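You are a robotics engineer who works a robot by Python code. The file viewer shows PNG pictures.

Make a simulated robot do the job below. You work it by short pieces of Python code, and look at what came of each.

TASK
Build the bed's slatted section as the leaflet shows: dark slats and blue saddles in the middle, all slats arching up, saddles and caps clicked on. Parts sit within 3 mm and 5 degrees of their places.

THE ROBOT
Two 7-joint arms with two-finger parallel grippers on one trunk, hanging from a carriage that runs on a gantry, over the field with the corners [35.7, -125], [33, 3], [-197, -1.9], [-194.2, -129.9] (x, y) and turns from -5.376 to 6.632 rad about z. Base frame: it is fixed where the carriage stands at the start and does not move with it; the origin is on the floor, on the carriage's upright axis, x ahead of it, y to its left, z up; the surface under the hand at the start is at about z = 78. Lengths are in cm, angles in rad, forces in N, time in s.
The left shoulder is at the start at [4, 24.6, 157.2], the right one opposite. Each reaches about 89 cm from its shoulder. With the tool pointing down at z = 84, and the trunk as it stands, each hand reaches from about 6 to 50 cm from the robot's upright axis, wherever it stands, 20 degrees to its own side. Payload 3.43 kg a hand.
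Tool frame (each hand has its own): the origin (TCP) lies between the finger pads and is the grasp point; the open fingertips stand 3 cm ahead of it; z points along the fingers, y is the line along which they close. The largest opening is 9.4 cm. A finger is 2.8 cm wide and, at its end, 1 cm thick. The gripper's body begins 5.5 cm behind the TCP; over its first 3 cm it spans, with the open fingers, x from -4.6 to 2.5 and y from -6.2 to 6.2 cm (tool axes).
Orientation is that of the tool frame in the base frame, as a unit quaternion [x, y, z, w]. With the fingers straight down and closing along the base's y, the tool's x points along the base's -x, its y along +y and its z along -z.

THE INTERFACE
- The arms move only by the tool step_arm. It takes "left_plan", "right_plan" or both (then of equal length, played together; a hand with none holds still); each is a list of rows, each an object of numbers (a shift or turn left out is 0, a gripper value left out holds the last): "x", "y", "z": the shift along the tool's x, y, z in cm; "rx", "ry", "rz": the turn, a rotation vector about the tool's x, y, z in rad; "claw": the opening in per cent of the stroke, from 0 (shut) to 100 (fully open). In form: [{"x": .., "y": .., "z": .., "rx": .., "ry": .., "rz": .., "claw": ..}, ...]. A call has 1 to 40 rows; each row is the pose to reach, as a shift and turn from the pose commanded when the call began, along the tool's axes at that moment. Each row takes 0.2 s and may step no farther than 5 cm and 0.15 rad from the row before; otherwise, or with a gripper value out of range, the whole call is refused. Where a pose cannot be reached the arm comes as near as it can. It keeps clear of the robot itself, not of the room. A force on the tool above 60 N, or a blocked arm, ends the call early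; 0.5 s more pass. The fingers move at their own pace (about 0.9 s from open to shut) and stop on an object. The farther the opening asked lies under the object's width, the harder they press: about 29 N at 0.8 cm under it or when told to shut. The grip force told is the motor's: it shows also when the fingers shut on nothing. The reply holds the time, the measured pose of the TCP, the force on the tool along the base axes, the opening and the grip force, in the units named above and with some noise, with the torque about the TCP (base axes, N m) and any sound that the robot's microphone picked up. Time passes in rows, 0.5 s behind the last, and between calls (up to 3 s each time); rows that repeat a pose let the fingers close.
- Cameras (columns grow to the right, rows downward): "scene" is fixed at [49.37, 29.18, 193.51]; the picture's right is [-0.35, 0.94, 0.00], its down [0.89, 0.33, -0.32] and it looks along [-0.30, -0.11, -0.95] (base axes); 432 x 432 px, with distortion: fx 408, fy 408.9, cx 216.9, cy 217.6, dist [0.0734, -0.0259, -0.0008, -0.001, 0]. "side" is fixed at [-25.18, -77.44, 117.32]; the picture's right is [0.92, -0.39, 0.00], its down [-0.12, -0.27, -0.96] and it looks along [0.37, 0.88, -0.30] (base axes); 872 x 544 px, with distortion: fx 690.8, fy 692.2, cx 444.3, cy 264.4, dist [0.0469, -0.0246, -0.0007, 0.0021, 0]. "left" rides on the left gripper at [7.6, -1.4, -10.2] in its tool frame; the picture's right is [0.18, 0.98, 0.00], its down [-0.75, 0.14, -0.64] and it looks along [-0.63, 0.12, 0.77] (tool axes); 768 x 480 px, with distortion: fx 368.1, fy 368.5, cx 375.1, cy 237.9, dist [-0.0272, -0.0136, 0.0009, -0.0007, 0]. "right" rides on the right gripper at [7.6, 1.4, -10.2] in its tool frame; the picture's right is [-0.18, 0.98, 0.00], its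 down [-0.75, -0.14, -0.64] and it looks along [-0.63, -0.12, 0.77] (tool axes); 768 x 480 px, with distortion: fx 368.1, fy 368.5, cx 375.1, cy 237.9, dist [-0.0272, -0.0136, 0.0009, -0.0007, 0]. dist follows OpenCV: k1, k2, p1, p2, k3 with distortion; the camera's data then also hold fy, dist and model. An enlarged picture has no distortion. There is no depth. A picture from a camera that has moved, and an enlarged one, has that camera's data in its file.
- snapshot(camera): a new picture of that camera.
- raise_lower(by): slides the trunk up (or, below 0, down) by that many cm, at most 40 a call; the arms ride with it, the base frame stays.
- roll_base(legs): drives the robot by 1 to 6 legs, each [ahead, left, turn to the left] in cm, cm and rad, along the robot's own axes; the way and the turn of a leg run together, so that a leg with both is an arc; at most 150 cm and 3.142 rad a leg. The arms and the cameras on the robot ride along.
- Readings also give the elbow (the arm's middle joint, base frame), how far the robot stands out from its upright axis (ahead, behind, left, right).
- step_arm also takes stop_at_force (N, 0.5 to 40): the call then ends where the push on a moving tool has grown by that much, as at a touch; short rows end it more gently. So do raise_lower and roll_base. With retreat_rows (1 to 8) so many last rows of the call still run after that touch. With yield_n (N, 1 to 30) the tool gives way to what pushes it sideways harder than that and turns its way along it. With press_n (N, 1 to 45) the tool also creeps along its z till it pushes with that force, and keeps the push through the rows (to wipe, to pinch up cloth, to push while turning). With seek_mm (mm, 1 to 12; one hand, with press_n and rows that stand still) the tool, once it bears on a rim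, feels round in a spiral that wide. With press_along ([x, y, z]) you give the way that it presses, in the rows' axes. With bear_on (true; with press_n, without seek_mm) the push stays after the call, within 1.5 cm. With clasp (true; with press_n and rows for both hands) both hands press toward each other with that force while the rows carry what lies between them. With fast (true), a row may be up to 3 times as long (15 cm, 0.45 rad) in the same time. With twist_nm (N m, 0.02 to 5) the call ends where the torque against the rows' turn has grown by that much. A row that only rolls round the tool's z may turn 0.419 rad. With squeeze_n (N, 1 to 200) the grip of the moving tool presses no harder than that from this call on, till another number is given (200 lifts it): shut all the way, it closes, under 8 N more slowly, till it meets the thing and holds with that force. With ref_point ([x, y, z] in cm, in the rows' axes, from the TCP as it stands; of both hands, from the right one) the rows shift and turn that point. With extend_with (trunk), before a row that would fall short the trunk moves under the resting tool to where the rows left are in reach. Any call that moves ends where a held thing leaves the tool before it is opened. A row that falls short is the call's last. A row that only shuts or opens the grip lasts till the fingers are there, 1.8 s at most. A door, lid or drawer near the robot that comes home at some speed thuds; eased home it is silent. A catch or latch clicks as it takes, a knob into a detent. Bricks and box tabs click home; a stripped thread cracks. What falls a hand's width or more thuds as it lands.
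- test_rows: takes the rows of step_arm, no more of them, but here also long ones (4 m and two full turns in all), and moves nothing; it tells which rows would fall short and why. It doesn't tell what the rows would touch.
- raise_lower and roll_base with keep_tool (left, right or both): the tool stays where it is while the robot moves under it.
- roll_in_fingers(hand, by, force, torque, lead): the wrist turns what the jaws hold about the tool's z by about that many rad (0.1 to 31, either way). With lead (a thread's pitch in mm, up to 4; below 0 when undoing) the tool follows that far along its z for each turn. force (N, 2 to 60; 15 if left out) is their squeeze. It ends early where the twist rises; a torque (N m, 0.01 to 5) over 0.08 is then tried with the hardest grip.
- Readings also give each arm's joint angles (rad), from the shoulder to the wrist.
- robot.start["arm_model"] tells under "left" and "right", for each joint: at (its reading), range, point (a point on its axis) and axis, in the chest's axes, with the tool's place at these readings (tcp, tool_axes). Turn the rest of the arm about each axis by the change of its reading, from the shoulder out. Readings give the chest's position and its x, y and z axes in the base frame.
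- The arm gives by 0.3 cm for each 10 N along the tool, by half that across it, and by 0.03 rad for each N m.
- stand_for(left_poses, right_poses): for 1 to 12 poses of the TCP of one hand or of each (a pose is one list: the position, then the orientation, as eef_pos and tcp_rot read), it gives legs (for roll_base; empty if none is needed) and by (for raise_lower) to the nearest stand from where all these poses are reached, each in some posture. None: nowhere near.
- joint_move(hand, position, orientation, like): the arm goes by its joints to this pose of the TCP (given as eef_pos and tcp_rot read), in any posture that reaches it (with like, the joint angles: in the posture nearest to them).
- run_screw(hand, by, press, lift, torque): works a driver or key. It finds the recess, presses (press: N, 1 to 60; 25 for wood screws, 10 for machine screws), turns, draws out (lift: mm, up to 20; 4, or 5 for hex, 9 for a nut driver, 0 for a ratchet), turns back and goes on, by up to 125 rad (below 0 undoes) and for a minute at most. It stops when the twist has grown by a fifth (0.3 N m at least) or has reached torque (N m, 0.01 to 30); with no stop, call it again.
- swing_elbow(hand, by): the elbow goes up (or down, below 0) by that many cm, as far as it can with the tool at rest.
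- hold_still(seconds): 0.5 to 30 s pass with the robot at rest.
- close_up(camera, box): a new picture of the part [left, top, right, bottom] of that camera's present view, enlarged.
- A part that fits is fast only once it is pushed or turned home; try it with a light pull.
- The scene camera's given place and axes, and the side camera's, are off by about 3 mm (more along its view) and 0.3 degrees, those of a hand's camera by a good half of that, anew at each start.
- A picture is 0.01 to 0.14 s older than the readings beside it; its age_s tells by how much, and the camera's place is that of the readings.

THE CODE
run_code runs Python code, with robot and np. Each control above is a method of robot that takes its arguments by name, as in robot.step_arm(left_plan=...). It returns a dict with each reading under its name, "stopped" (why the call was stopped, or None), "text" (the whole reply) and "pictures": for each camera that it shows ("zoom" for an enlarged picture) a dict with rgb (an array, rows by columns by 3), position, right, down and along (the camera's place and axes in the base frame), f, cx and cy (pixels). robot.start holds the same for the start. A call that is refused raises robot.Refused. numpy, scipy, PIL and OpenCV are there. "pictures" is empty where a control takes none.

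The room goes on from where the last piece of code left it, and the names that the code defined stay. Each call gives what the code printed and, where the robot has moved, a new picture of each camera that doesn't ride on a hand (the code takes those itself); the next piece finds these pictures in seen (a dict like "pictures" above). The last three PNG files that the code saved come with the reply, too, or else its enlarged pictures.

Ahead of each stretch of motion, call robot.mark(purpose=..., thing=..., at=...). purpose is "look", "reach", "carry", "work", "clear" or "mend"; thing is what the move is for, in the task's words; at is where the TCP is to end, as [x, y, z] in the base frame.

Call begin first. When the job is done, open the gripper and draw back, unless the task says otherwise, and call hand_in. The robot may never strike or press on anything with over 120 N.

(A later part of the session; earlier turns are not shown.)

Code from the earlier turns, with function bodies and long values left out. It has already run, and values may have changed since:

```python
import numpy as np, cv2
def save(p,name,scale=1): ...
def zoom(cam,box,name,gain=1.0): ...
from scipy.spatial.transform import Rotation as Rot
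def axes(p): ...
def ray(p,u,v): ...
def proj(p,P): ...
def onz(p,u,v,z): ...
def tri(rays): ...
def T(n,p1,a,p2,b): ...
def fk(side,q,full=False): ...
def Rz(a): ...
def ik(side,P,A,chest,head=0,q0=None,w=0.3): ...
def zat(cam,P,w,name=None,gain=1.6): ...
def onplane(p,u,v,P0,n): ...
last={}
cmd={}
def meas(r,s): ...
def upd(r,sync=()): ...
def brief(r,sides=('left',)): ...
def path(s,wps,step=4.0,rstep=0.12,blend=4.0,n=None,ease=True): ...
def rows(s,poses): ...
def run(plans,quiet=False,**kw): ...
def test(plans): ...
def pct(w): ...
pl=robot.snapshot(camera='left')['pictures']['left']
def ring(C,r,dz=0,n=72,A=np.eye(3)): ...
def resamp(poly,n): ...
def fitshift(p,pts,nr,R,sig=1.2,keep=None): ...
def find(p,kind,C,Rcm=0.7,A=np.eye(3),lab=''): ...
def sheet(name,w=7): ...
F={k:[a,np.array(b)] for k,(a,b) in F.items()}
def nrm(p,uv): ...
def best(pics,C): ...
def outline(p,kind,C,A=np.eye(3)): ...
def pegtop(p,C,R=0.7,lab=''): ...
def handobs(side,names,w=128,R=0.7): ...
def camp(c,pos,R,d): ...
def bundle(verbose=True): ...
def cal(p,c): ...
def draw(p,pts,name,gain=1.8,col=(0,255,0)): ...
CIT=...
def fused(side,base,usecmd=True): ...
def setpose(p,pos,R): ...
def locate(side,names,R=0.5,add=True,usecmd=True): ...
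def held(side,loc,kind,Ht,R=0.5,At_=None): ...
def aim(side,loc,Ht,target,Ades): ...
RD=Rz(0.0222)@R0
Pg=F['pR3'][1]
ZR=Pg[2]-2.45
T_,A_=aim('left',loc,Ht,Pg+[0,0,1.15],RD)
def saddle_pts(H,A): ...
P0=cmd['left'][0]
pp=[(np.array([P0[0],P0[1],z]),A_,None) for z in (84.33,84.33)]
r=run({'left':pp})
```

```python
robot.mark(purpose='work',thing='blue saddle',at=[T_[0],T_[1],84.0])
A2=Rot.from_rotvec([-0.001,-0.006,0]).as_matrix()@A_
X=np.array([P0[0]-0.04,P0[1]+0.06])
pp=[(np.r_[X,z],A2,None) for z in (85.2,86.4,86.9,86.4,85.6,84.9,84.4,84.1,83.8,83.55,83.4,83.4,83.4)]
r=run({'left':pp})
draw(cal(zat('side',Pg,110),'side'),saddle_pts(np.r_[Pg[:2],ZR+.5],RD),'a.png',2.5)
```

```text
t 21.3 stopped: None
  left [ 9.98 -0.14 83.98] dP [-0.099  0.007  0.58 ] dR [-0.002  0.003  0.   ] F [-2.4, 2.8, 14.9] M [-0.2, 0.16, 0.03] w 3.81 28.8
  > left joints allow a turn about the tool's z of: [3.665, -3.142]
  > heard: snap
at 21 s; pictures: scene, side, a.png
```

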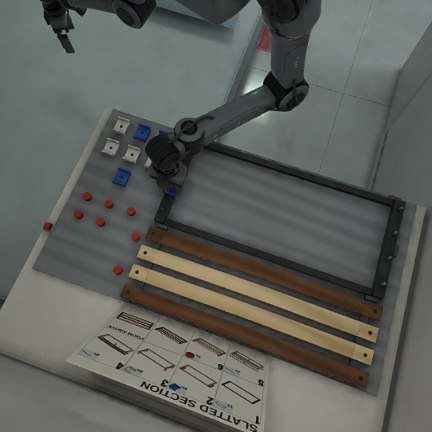

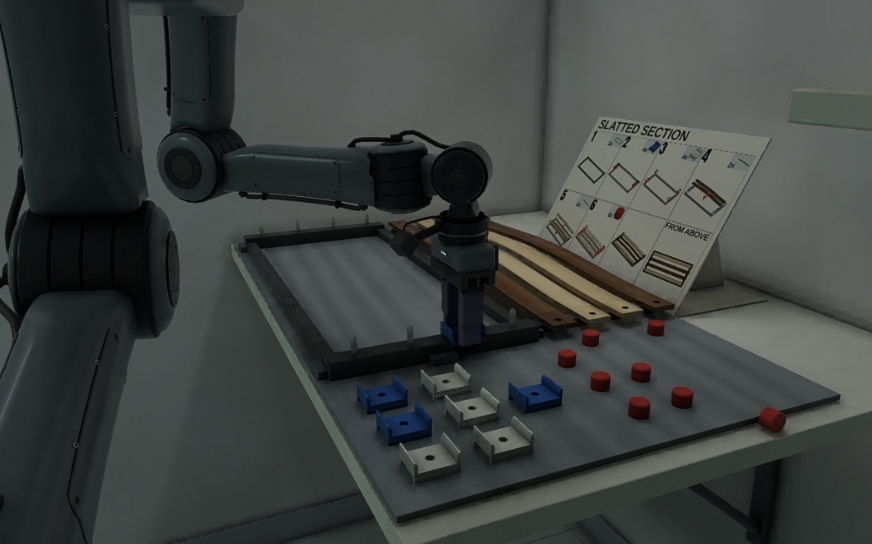

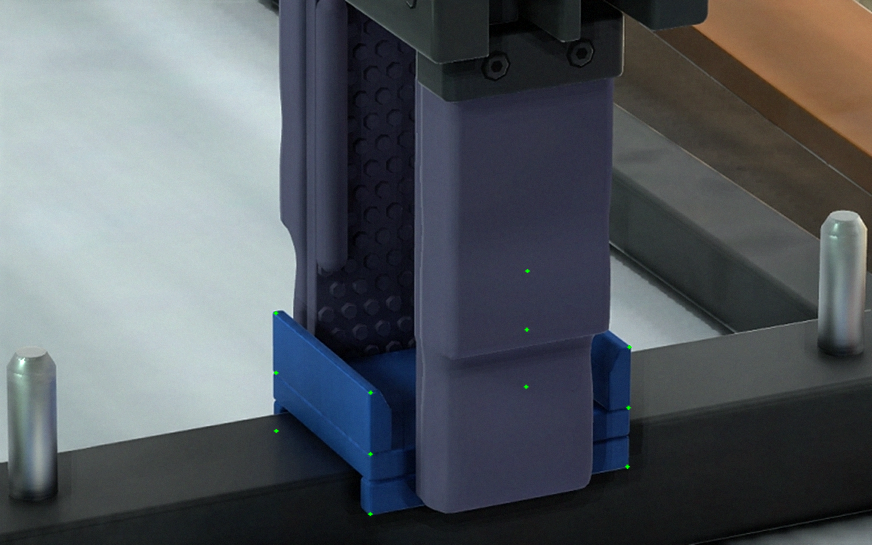

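```python
pp=[(np.r_[X,z],A2,None) for z in (83.9,84.2,84.3,84.3,84.3)]
r=run({'left':pp})
draw(cal(zat('side',Pg,110),'side'),saddle_pts(np.r_[Pg[:2],ZR+.5],RD),'a.png',2.5)
```

```text
t 22.4 stopped: None
  left [10.09 -0.19 84.19] dP [ 0.011 -0.043 -0.11 ] dR [ 0.004  0.001 -0.002] F [0.6, 1.7, 0.0] M [-0.02, -0.01, -0.04] w 3.81 29.0
  > left joints allow a turn about the tool's z of: [3.316, -3.142]
  > heard: pop
at 22 s; pictures: scene, side, a.png
```

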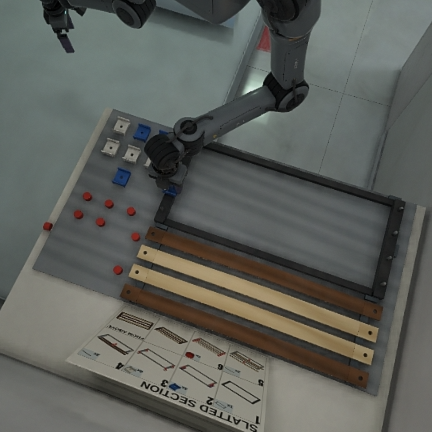

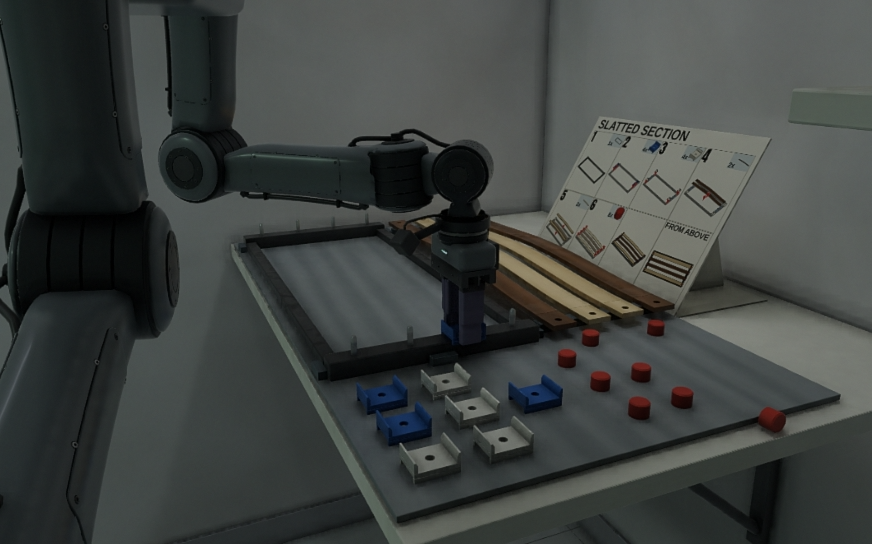

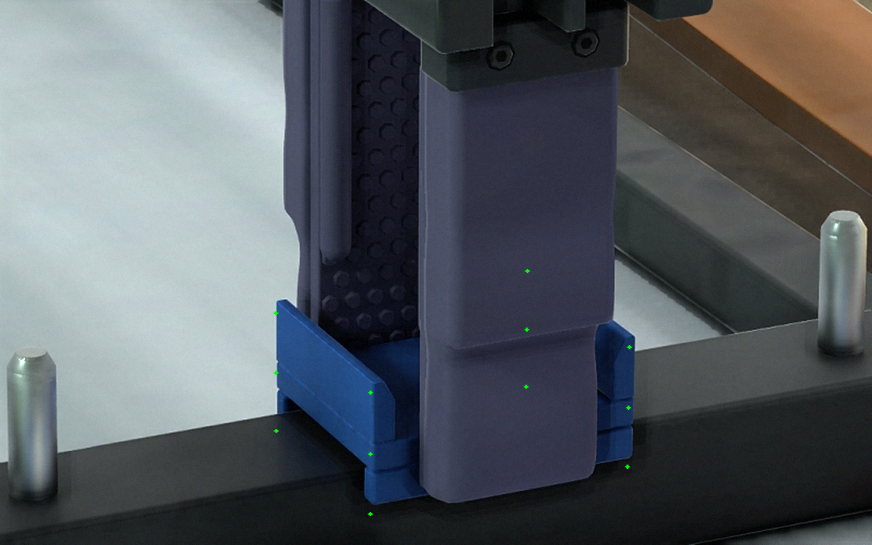

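```python
X=X+[0.0,0.06]
A3=Rot.from_rotvec([-0.002,0.002,0]).as_matrix()@A2
pp=[(np.r_[X,z],A3,None) for z in (85.5,87.0,88,87.6,86.7,85.8,85.0,84.4,84.0,83.6,83.2,82.9,82.9,82.9)]
r=run({'left':pp})
draw(cal(zat('side',Pg,110),'side'),saddle_pts(np.r_[Pg[:2],ZR+.5],RD),'a.png',2.5)
pp=[(np.r_[X,z],A3,None) for z in (83.4,83.8,83.95,83.95,83.95)]
r=run({'left':pp})
draw(cal(zat('side',Pg,110),'side'),saddle_pts(np.r_[Pg[:2],ZR+.5],RD),'b.png',2.5)
```

```text
t 25.3 stopped: None
  left [ 9.97 -0.13 83.88] dP [-0.109 -0.043  0.98 ] dR [-0.002 -0.001 -0.002] F [-7.0, 2.0, 30.6] M [0.05, 0.15, 0.0] w 3.82 29.0
  > left joints allow a turn about the tool's z of: [3.84, -3.316]
  > heard: snap
t 26.4 stopped: None
  left [ 9.97 -0.13 83.88] dP [-0.109 -0.043 -0.07 ] dR [ 0.    -0.001 -0.002] F [0.3, -2.5, 2.5] M [-0.01, 0.04, -0.02] w 3.81 29.2
  > left joints allow a turn about the tool's z of: [3.491, -3.142]
at 26 s; pictures: scene, side, a.png, b.png
```

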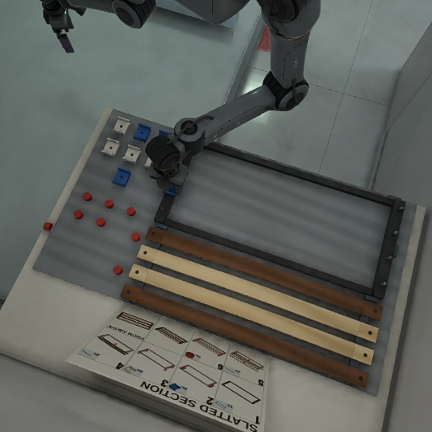

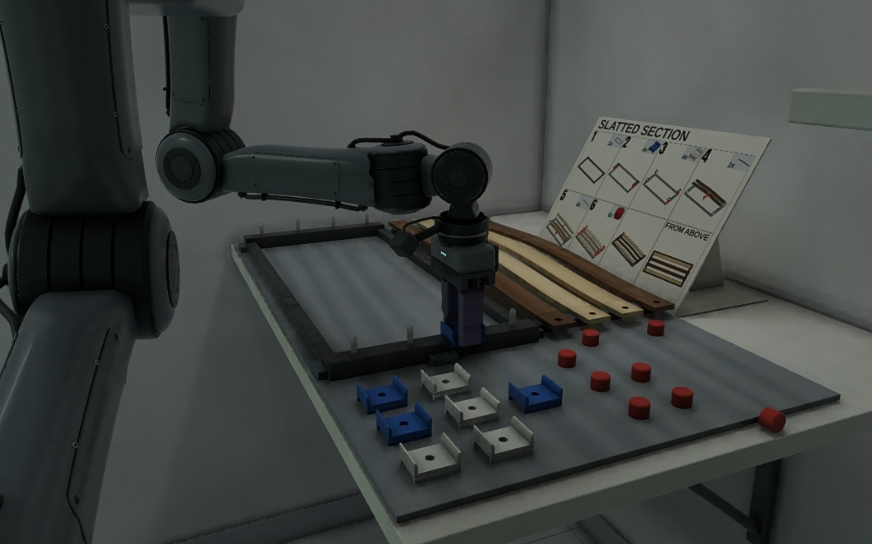

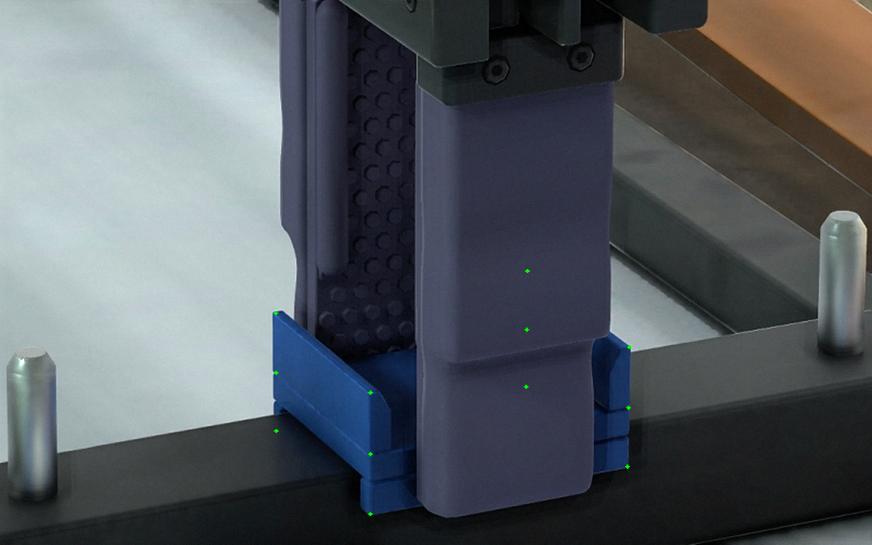

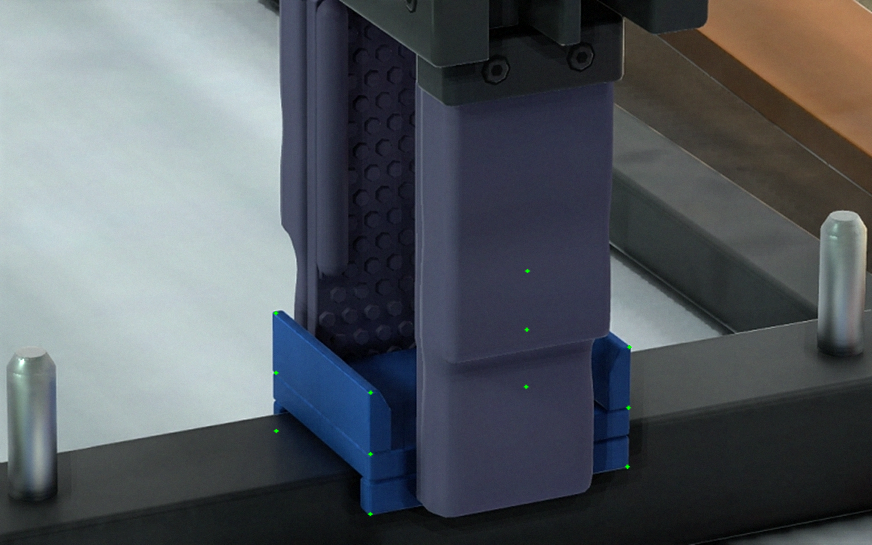

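```python
for z in (84.11,84.17,84.23):
    r=run({'left':[(np.r_[X,z],A3,None)]*3})
    if 'pop' in r['text'] or r['left_wrist_force'][2]<-4: break
draw(cal(zat('side',Pg,110),'side'),saddle_pts(np.r_[Pg[:2],ZR+.5],RD),'b.png',2.5)
```

```text
t 27.1 stopped: None
  left [ 9.97 -0.12 83.88] dP [-0.109 -0.033 -0.23 ] dR [ 0.    -0.001 -0.002] F [1.4, -2.1, -2.9] M [-0.1, -0.02, -0.03] w 3.81 28.9
  > left joints allow a turn about the tool's z of: [3.316, -3.142]
t 27.8 stopped: None
  left [ 9.97 -0.12 83.88] dP [-0.109 -0.033 -0.29 ] dR [ 0.    -0.001 -0.002] F [2.8, -3.4, -5.4] M [-0.07, -0.03, -0.04] w 3.81 29.2
  > left joints allow a turn about the tool's z of: [3.316, -3.142]
at 28 s; pictures: scene, side, b.png
```

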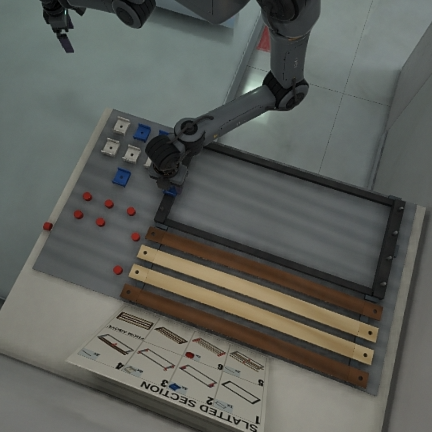

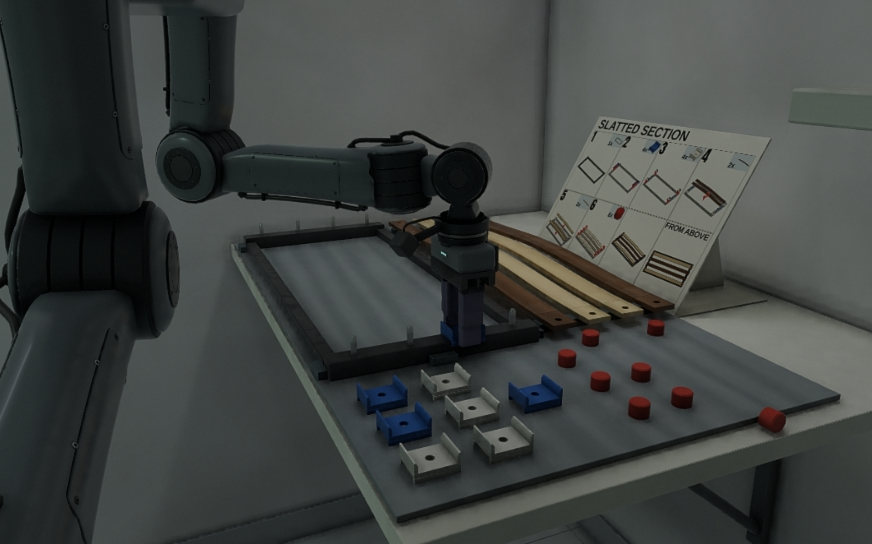

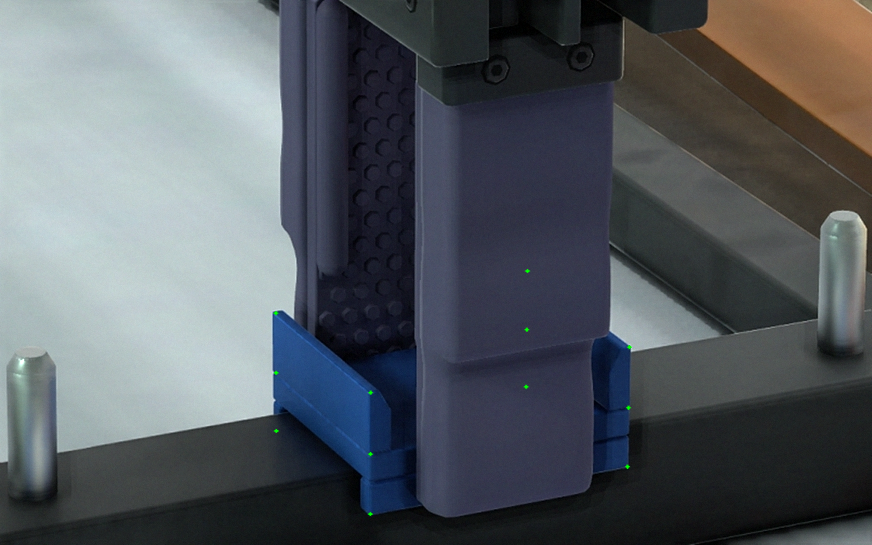

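```python
for z in (84.23,84.28):
    r=run({'left':[(np.r_[X+[0.02,-0.05],z],A3,None)]*3})
    if 'pop' in r['text'] or r['left_wrist_force'][2]<-8.8: break
draw(cal(zat('side',Pg,110),'side'),saddle_pts(np.r_[Pg[:2],ZR+.5],RD),'b.png',2.5)
```

```text
t 28.5 stopped: None
  left [ 9.96 -0.11 84.23] dP [-0.139  0.027  0.   ] dR [ 0.     0.001 -0.002] F [0.8, -1.5, 0.2] M [-0.01, -0.01, -0.02] w 3.81 28.4
  > left joints allow a turn about the tool's z of: [3.316, -3.142]
  > heard: pop
at 29 s; pictures: scene, side, b.png
```

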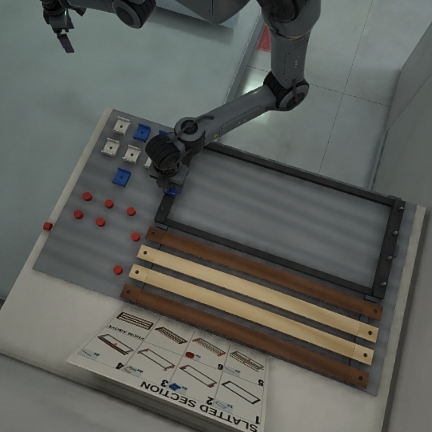

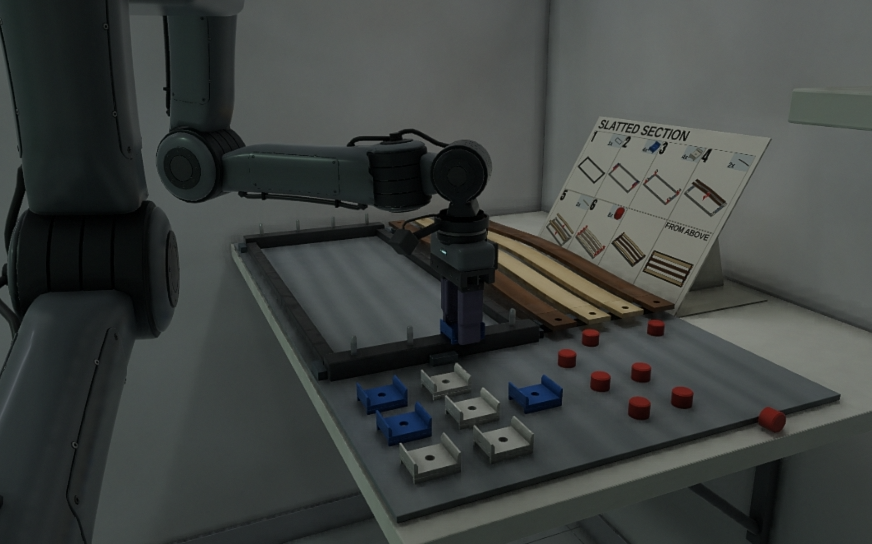

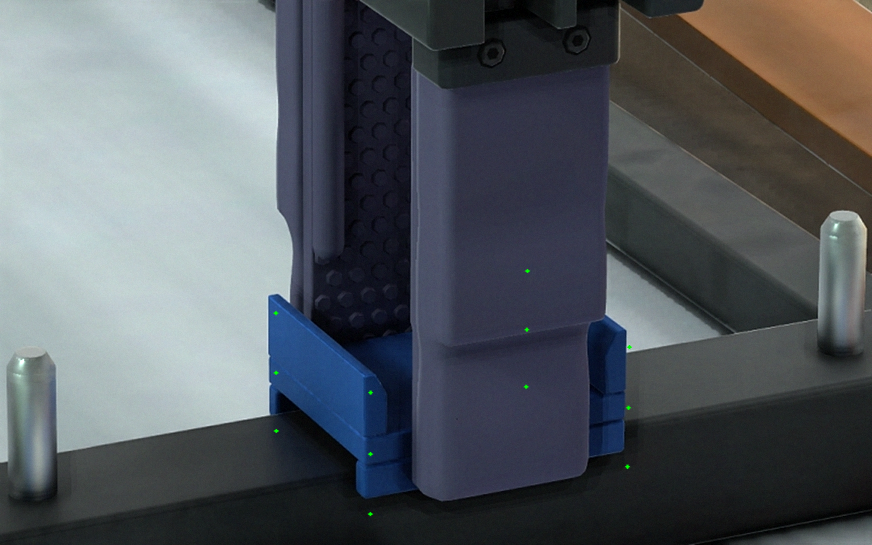

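```python
def heard(r): return ' '.join(l[6:].strip() for l in r['text'].split('\n') if l.startswith('heard'))
def fz(r,s): return r[s+'_wrist_force'][2]
def seat(side,pre,X,A,z0,press=0.55,guard=26,top=None):
    """pre: rows leading in; then down the peg, press, ease off; then a light pull"""
    zt=(pre[-1][0][2] if pre else cmd[side][0][2]); n=max(int(np.ceil((zt-z0-0.15)/0.5)),1)
    zs=list(np.linspace(zt,z0+0.15,n+1)[1:])+[z0-press*.35,z0-press*.8,z0-press,z0-press,z0-press*.5,z0-0.08,z0-0.08,z0-0.08]
    r=run({side:pre+[(np.r_[X,z],A,None) for z in zs]},stop_at_force=guard)
    if r['stopped'] or not heard(r).endswith('snap'): print('NOT SEATED',heard(r)); return False
    return pull(side,r)
def pull(side,r,goal=2.7):
    for i in range(3):
        P,A=cmd[side]; dz=np.clip((fz(r,side)+goal)/34,0.03,0.35)
        r=run({side:[(P+[0,0,dz],A,None)]*3})
        if 'pop' in heard(r): print('POPPED'); return False
        if fz(r,side)<-1.5: return True
    print('NO HOLD FELT'); return False
robot.mark(purpose='work',thing='blue saddle',at=[X[0],X[1],84.0])
X=X+[0.03,-0.05]
ok=seat('left',[(np.r_[X,z],A3,None) for z in (85.0,85.8,86.2)],X,A3,84.02); print(ok)
draw(cal(zat('side',Pg,110),'side'),saddle_pts(np.r_[Pg[:2],ZR+.5],RD),'b.png',2.5)
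```

```text
t 32.1 stopped: None
  left [ 9.99 -0.19 83.97] dP [-0.119 -0.053  0.03 ] dR [ 0.     0.001 -0.002] F [-1.0, 2.2, 2.6] M [-0.04, 0.04, -0.03] w 3.81 28.9
  > left joints allow a turn about the tool's z of: [3.491, -3.142]
  > heard: snap
t 32.8 stopped: None
  left [ 9.99 -0.19 83.97] dP [-0.119 -0.053 -0.126] dR [-0.002  0.001 -0.002] F [-0.5, 2.3, -3.0] M [-0.01, -0.01, 0.03] w 3.81 28.8
  > left joints allow a turn about the tool's z of: [3.316, -3.142]
True
at 33 s; pictures: scene, side, b.png
```

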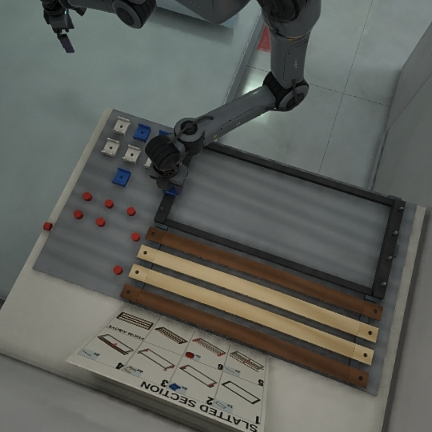

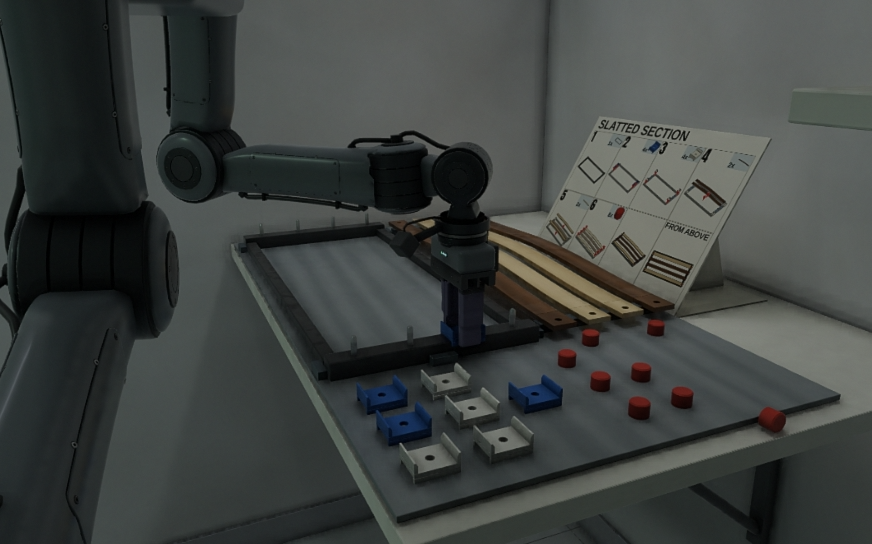

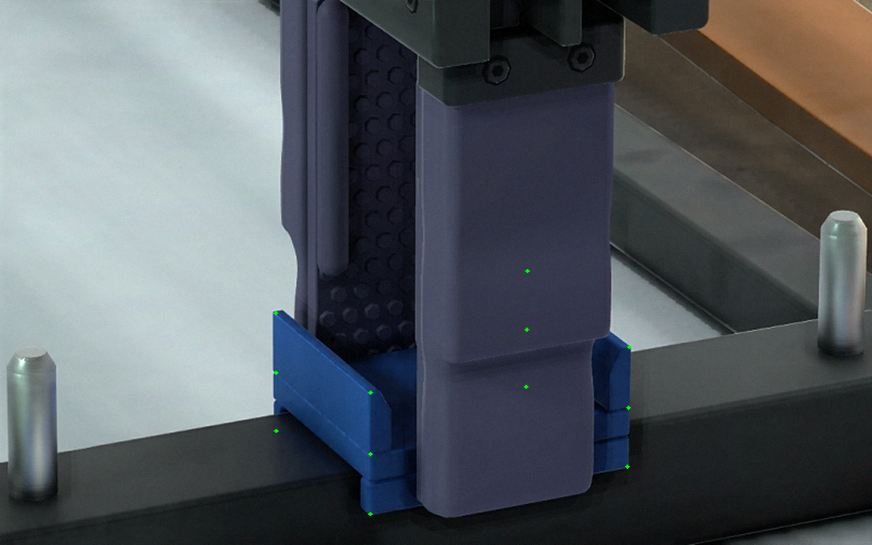

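```python
GONE={'b4'}; COVER={'pR3'}
MASK=np.array([(20,480),(70,385),(80,355),(143,260),(225,262),(290,130),(330,108),(450,122),(475,165),(538,298),(622,318),(672,410),(700,480)],np.float32)
def visible(side,cands=None,mask=None):
    P,A=cmd[side]; c,Rc=CIT[side]; b=setpose(robot.start['pictures'].get(side,pl) ,P+A@c,Rc@A.T); out=[]
    M=MASK if mask is None else mask
    if side=='right': M=(M*[-1,1]+[750,0]).astype(np.float32)
    for k in (cands or F):
        if k in GONE or k in COVER: continue
        kind,C=F[k]; X=np.array([C,C-[0,0,{'peg':2.45,'cap':1.7}.get(kind,0)]]); d=(C-b['position'])@axes(b)[2]
        if d<3 or np.linalg.norm(C-b['position'])>33: continue
        m=368/d*{'cap':1.2}.get(kind,.55)+3; U=proj(b,X)
        if all(m<u<768-m and m<v<480-m and cv2.pointPolygonTest(M,(float(u),float(v)),True)<-m for u,v in U): out.append(k)
    return out
OFF=np.array([0.05,0.0,0.04])   # commanded minus true
ZT=88.4
def release(side,thing,w):
    P,A=cmd[side]; robot.mark(purpose='clear',thing=thing,at=list(P))
    r=run({side:[(P-[0,0,0.06],A,pct(w))]},quiet=True); print('released',r[side+'_width'],heard(r))
def fetch_saddle(k,thing,via=(),zt=ZT,dry=False):
    G=F[k][1]+[0,-0.10,2.12]+OFF; P,A=cmd['left']
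    pp=path('left',[([P[0],P[1],zt],A)]+list(via)+[([G[0],G[1],zt],RD),(G,RD)],step=4.2,blend=2.2)+[(G,RD,0)]
    if dry: return pp
    robot.mark(purpose='reach',thing=thing,at=list(G))
    r=run({'left':pp}); GONE.add(k)
    assert not r['stopped'] and 3.7<r['left_width']<3.9
    loc=locate('left',visible('left')); h=loc[1].T@(F[k][1]-loc[0]); h=held('left',loc,'sh',h)
    return loc,h
release('left','blue saddle',5.4)
loc,Ht=fetch_saddle('b2','blue saddle')
sheet('a.png',6)
save(robot.snapshot(camera='left')['pictures']['left'],'l.png')
```

```text
released 5.43 
t 36.7 stopped: None
  left [-4.26 -9.44 82.25] dP [-0.174 -0.014  0.096] dR [ 0.     0.    -0.002] F [0.3, -0.6, 0.5] M [0.01, 0.0, 0.0] w 3.81 28.9
  > left joints allow a turn about the tool's z of: [5.236, -2.618]
locate ['b1', 'w2', 'pR1'] res 0.007 tool [-4.184 -9.403 82.166] -cmd [-0.098  0.023  0.011] rot [ 0.526 -0.764 -1.331]
held [-0.073  0.105  2.171] 0.34 0.82 0.003
at 37 s; pictures: scene, side, a.png, l.png
```

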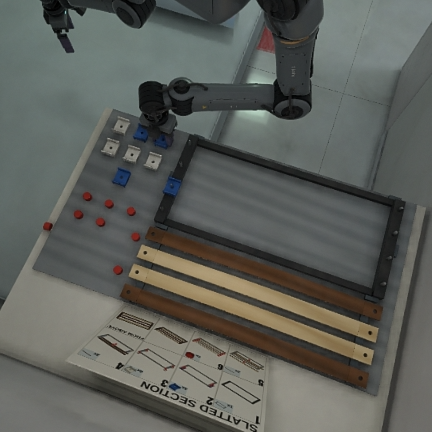

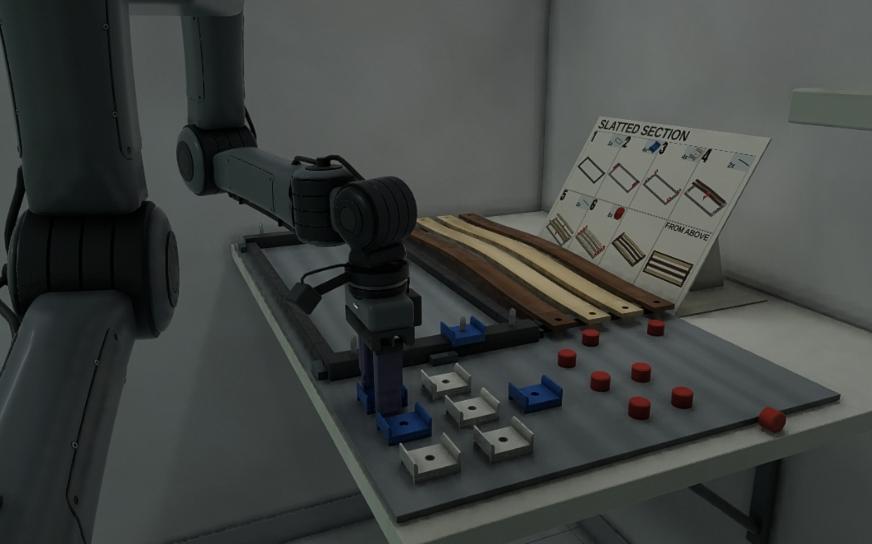

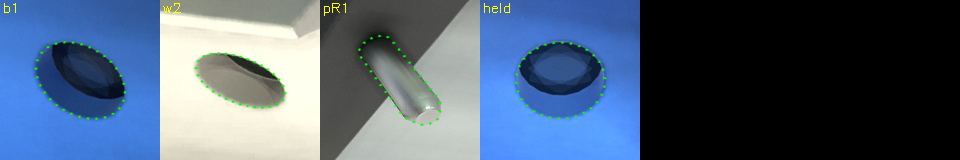

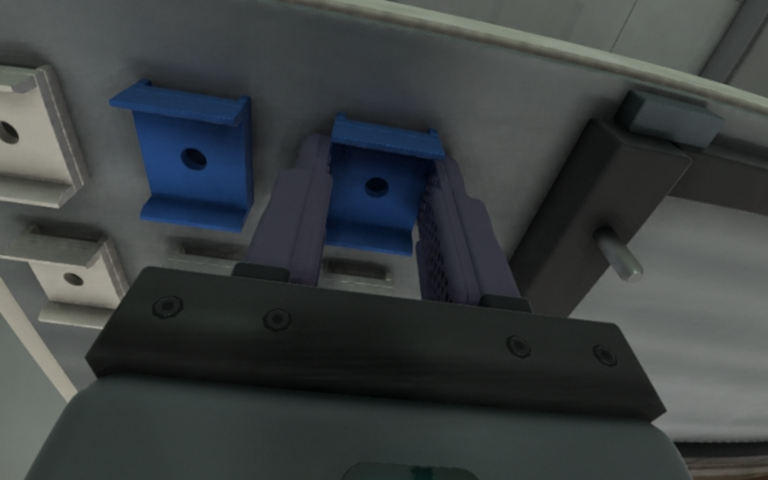

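```python
def saddle_target(peg,Ht,off=None):
    off=OFF if off is None else off
    X=(F[peg][1]-RD@Ht+off)[:2]; z0=F[peg][1][2]-2.45+0.5+Ht[2]+off[2]+0.02
    return X,z0
def carry_saddle(peg,Ht,thing,via=(),zt=ZT+.4,dry=False,hover=3.15,off=None):
    X,z0=saddle_target(peg,Ht,off); P,A=cmd['left']
    pp=path('left',[([P[0],P[1],zt],A)]+list(via)+[(np.r_[X,zt],RD),(np.r_[X,z0+hover],RD)],step=4.2,blend=2.2)
    if dry: return pp
    robot.mark(purpose='carry',thing=thing,at=list(np.r_[X,z0]))
    r=run({'left':pp}); assert not r['stopped'] and 3.7<r['left_width']<3.9
    COVER.add(peg); return X,z0
def check_hover(Ht,names=None):
    v=visible('left') if names is None else names
    loc=locate('left',v); h=held('left',loc,'sh',Ht); return loc,h
def press_saddle(peg,loc,h,thing):
    Pt,At=loc[:2]; H=Pt+At@h; d=F[peg][1]-H; print('correction',d[:2])
    assert np.linalg.norm(d[:2])<0.4
    P,A=cmd['left']; X=P[:2]+d[:2]; z0=P[2]+d[2]-2.45+0.5+0.02; print('z0',z0)
    robot.mark(purpose='work',thing=thing,at=list(np.r_[X,z0]))
    ok=seat('left',[],X,A,z0); print('held fast:',ok); return ok
X,z0=carry_saddle('pR2',Ht,'blue saddle')
loc,h=check_hover(Ht); sheet('a.png',6)
ok=press_saddle('pR2',loc,h,'blue saddle')
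Pg=F['pR2'][1]; draw(cal(zat('side',Pg,110),'side'),saddle_pts(np.r_[Pg[:2],ZR+.5],RD),'b.png',2.5)
```

```text
t 38.5 stopped: None
  left [ 2.78 -0.19 87.57] dP [0.091 0.097 0.28 ] dR [ 0.002  0.    -0.002] F [0.4, -0.4, 0.6] M [-0.01, 0.0, 0.02] w 3.81 29.0
  > left joints allow a turn about the tool's z of: [3.665, -2.618]
locate ['w3', 'w4', 'b3'] res 0.008 tool [ 2.752 -0.208 87.452] -cmd [0.064 0.079 0.162] rot [ 1.607 -0.799 -1.53 ]
held [-0.068  0.101  2.171] 0.27 0.98 0.004
correction [-0.11  -0.078]
z0 83.93736816635251
t 41.7 stopped: None
  left [ 2.56 -0.33 84.1 ] dP [-0.019  0.035  0.243] dR [ 0.002 -0.002 -0.   ] F [3.0, 2.1, 4.8] M [0.01, -0.02, -0.05] w 3.81 28.6
  > left joints allow a turn about the tool's z of: [4.189, -2.967]
  > heard: snap
t 42.4 stopped: None
  left [ 2.55 -0.33 84.1 ] dP [-0.029  0.035  0.022] dR [ 0.002 -0.002 -0.   ] F [3.5, 1.6, -0.5] M [-0.01, -0.02, -0.04] w 3.81 28.9
  > left joints allow a turn about the tool's z of: [4.189, -2.967]
t 43.1 stopped: None
  left [ 2.56 -0.33 84.1 ] dP [-0.019  0.035 -0.043] dR [ 0.002 -0.002 -0.   ] F [4.7, 3.1, -2.8] M [-0.02, -0.07, -0.03] w 3.81 28.8
  > left joints allow a turn about the tool's z of: [4.014, -2.967]
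held fast: True
at 43 s; pictures: scene, side, a.png, b.png
```

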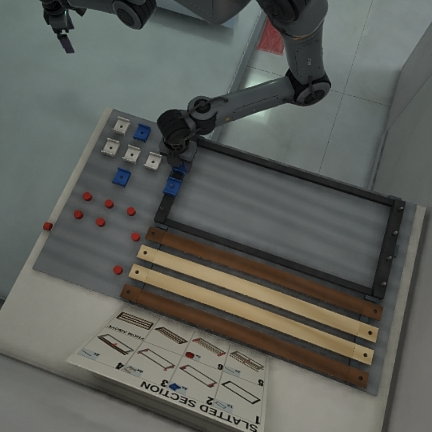

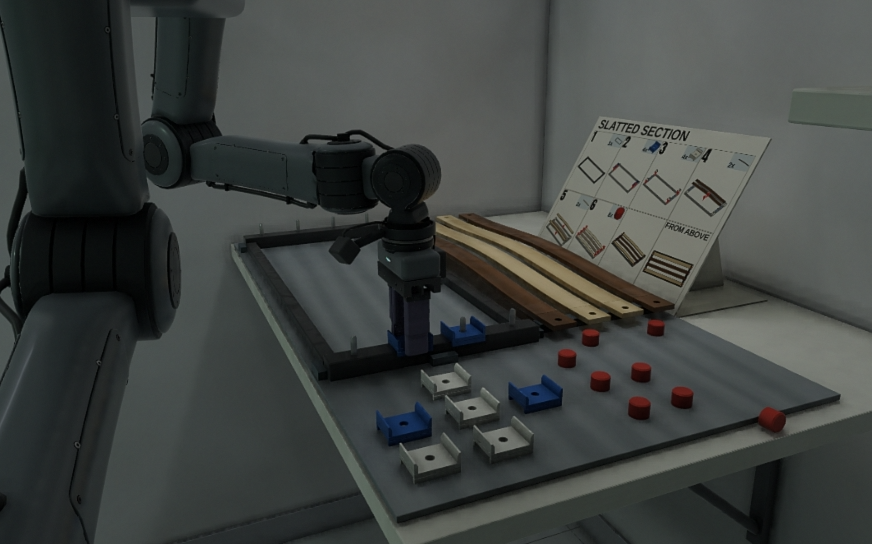

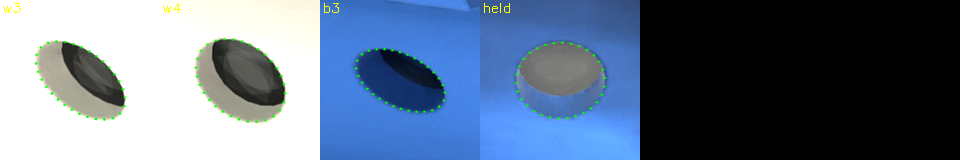

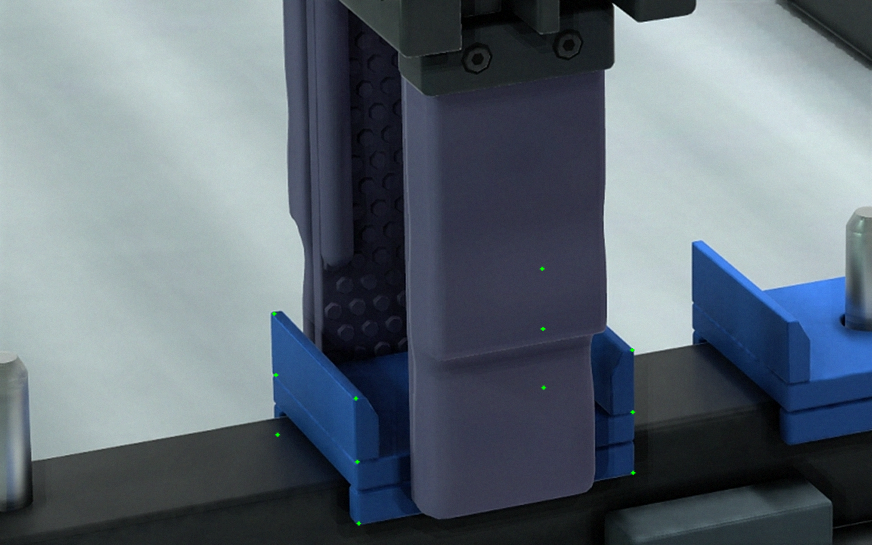

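```python
release('left','blue saddle',5.4)
loc,Ht=fetch_saddle('b3','blue saddle')
sheet('a.png',6)
bundle()
for k in ['pR1','pR4','pL1','pL2','pL3','pL4']: print(k,F[k][1])
pp=carry_saddle('pL3',Ht,'blue saddle',dry=True); print(len(pp)); test({'left':pp})
```

```text
released 5.45 
t 48.2 stopped: None
  left [ 11.84 -16.03  82.15] dP [-0.22   0.034 -0.006] dR [ 0.002 -0.002 -0.002] F [-0.3, 0.0, 0.1] M [0.01, -0.05, 0.02] w 3.8 28.8
  > left joints allow a turn about the tool's z of: [5.236, -1.92]
locate [] res None tool [ 11.936 -16.062  82.228] -cmd [-0.124  0.002  0.072] rot [ 1.475 -2.044 -0.73 ]
held [-0.016  0.09   2.232] 0.3 0.78 -0.0
scene [0.141 0.106 0.35 ] [3.451 2.515 1.933] rms 0.007
side [0.13  0.071 0.   ] [-2.405  4.185 -0.347] rms 0.003
left [ 0.048 -0.037 -0.092] [ 3.156  1.762 -1.564] rms 0.003
right [ 0.059  0.067 -0.031] [ 1.587 -2.083  0.012] rms 0.003
bad []
pR1 [-4.787 -0.356 83.863]
pR4 [17.7    0.153 83.863]
pL1 [-6.238 63.628 83.862]
pL2 [ 1.259 63.797 83.862]
pL3 [ 8.757 63.968 83.862]
pL4 [16.254 64.138 83.861]
23
left hand would fall short: row 12, 13, 14, 15, 16, 17, 18, 19, 20, 21, 22, 23 (row 12: the arm would meet the robot's body; short by 3.2 cm and 0.0 rad; another posture of the arm reaches the last pose; with extend_with the robot looks for a place from which the rows are in reach)
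at 48 s; pictures: scene, side, a.png
```

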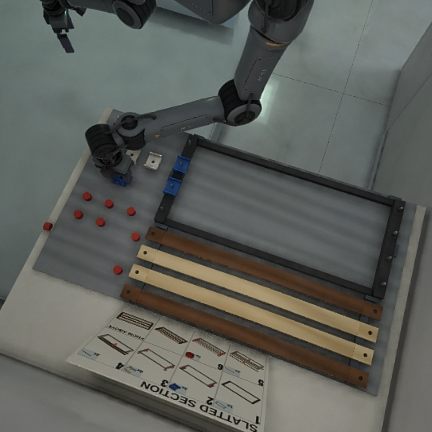

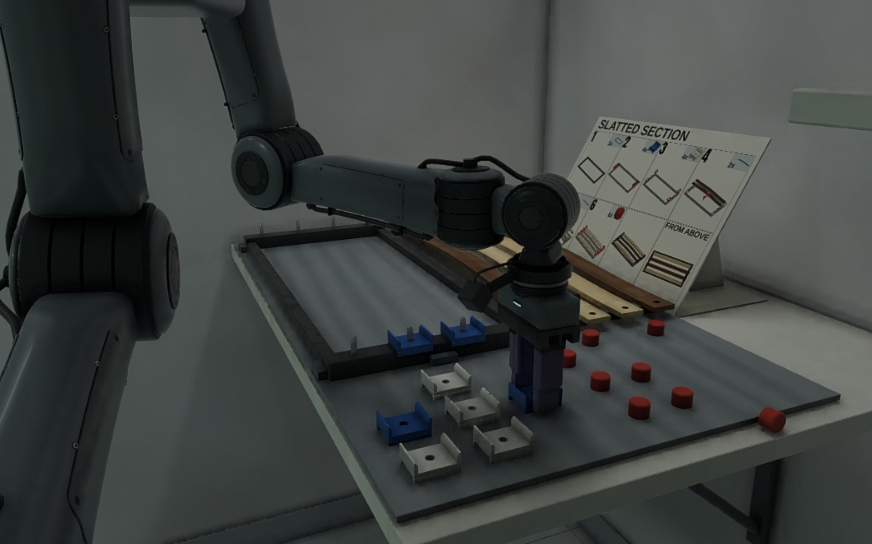

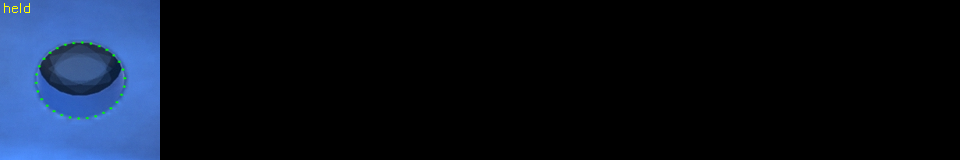

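```python
def arc(y0,y1,x0,x1,xm,z,n=5,tilt=0):
    o=[]
    for u in np.linspace(0,1,n+2)[1:-1]:
        b=4*u*(1-u); o.append(([x0+(x1-x0)*u+(xm-(x0+x1)/2)*b,y0+(y1-y0)*u,z],Rot.from_rotvec([0,-tilt*b,0]).as_matrix()@RD))
    return o
for xm,tilt in [(18,0),(25,0),(32,0),(14,0.15),(20,0.15)]:
    pp=carry_saddle('pL3',Ht,'blue saddle',via=arc(-16,64,12,8.8,xm,88.4,tilt=tilt),zt=88.4,dry=True); print(xm,tilt,len(pp)); test({'left':pp})
```

```text
18 0 23
left hand would fall short: row 11, 12, 13, 14, 15, 16, 17, 18, 19, 20, 21, 22, 23 (row 11: the arm would meet the robot's body; short by 2.0 cm and 0.0 rad; another posture of the arm reaches the last pose; with extend_with the robot looks for a place from which the rows are in reach)
25 0 24
left hand would fall short: row 12, 13, 14, 15, 16, 17, 18, 19, 20, 21, 22, 23, 24 (row 12: the arm would meet the robot's body; short by 1.1 cm and 0.0 rad; another posture of the arm reaches the last pose; with extend_with the robot looks for a place from which the rows are in reach)
32 0 26
left hand would fall short: row 16, 17, 18, 19, 20, 21, 22, 23, 24, 25, 26 (row 16: the arm would meet the robot's body; short by 2.0 cm and 0.0 rad; another posture of the arm reaches the last pose; with extend_with the robot looks for a place from which the rows are in reach)
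14 0.15 23
every row is in reach
20 0.15 24
every row is in reach
at 48 s; pictures: scene, side
```

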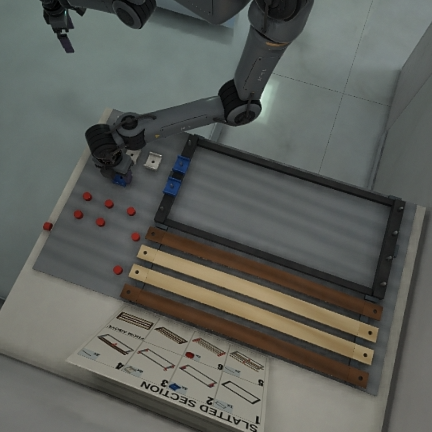

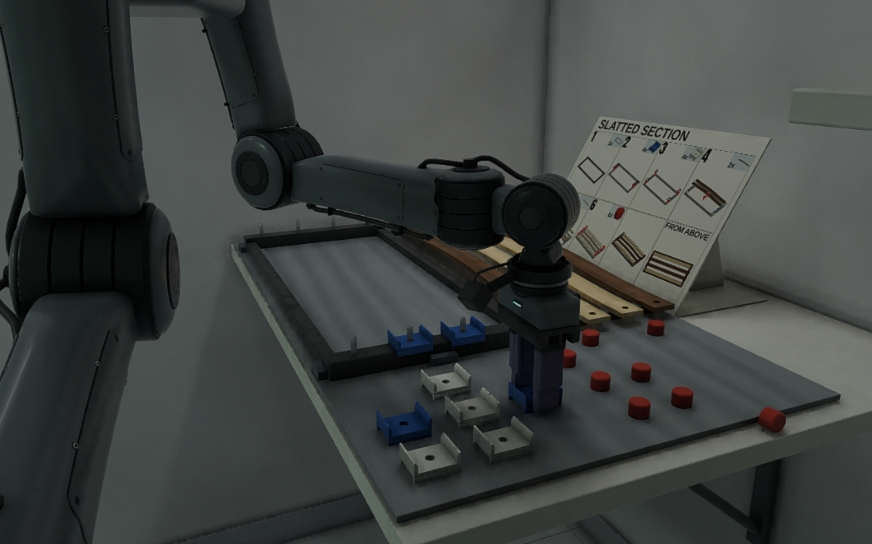

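```python
X,z0=carry_saddle('pL3',Ht,'blue saddle',via=arc(-16,64,12,8.8,14,88.4,tilt=0.18),zt=88.4)
print(last['left_joint angles'],last['left_elbow'],last['chest position'])
Pg=F['pL3'][1]; loc,h=check_hover(Ht); Hw=loc[0]+loc[1]@h; print(Hw-Pg)
Hd=np.r_[Pg[:2],Hw[2]]
draw(cal(zat('side',Pg,80),'side'),saddle_pts(Hd,RD),'a.png',2.8)
draw(cal(zat('scene',Pg,60),'scene'),saddle_pts(Hd,RD),'b.png',2)
p=setpose(robot.close_up(camera='left',box=[200,0,600,330])['pictures']['zoom'],loc[2],loc[3])
rail=np.array([np.r_[Pg[:2],ZR]+Rz(.0226)@np.array([x,y,0]) for x in np.arange(-8,12,1.) for y in(-1.42,1.42)]+[F['pL4'][1]])
draw(p,rail,'c.png',2)
```

```text
t 53.7 stopped: None
  left [ 8.51 63.98 87.25] dP [-0.283  0.103 -0.105] dR [ 0.004 -0.002 -0.004] F [0.1, 0.3, -0.7] M [0.01, 0.01, 0.0] w 3.8 28.8
  > left joints allow a turn about the tool's z of: [3.142, -5.411]
[0.066, 0.363, 1.323, 1.304, 0.225, -1.672, -1.257] [-7.86, 31.83, 105.7] [-25.37, -4.09, 136.12]
locate [] res None tool [ 8.648 63.964 87.318] -cmd [-0.144  0.087 -0.036] rot [ 3.091 -2.051 -3.306]
held [-0.021  0.078  2.232] 0.46 0.93 -0.001
[-0.084  0.081  1.224]
at 54 s; pictures: scene, side, a.png, b.png, c.png
```

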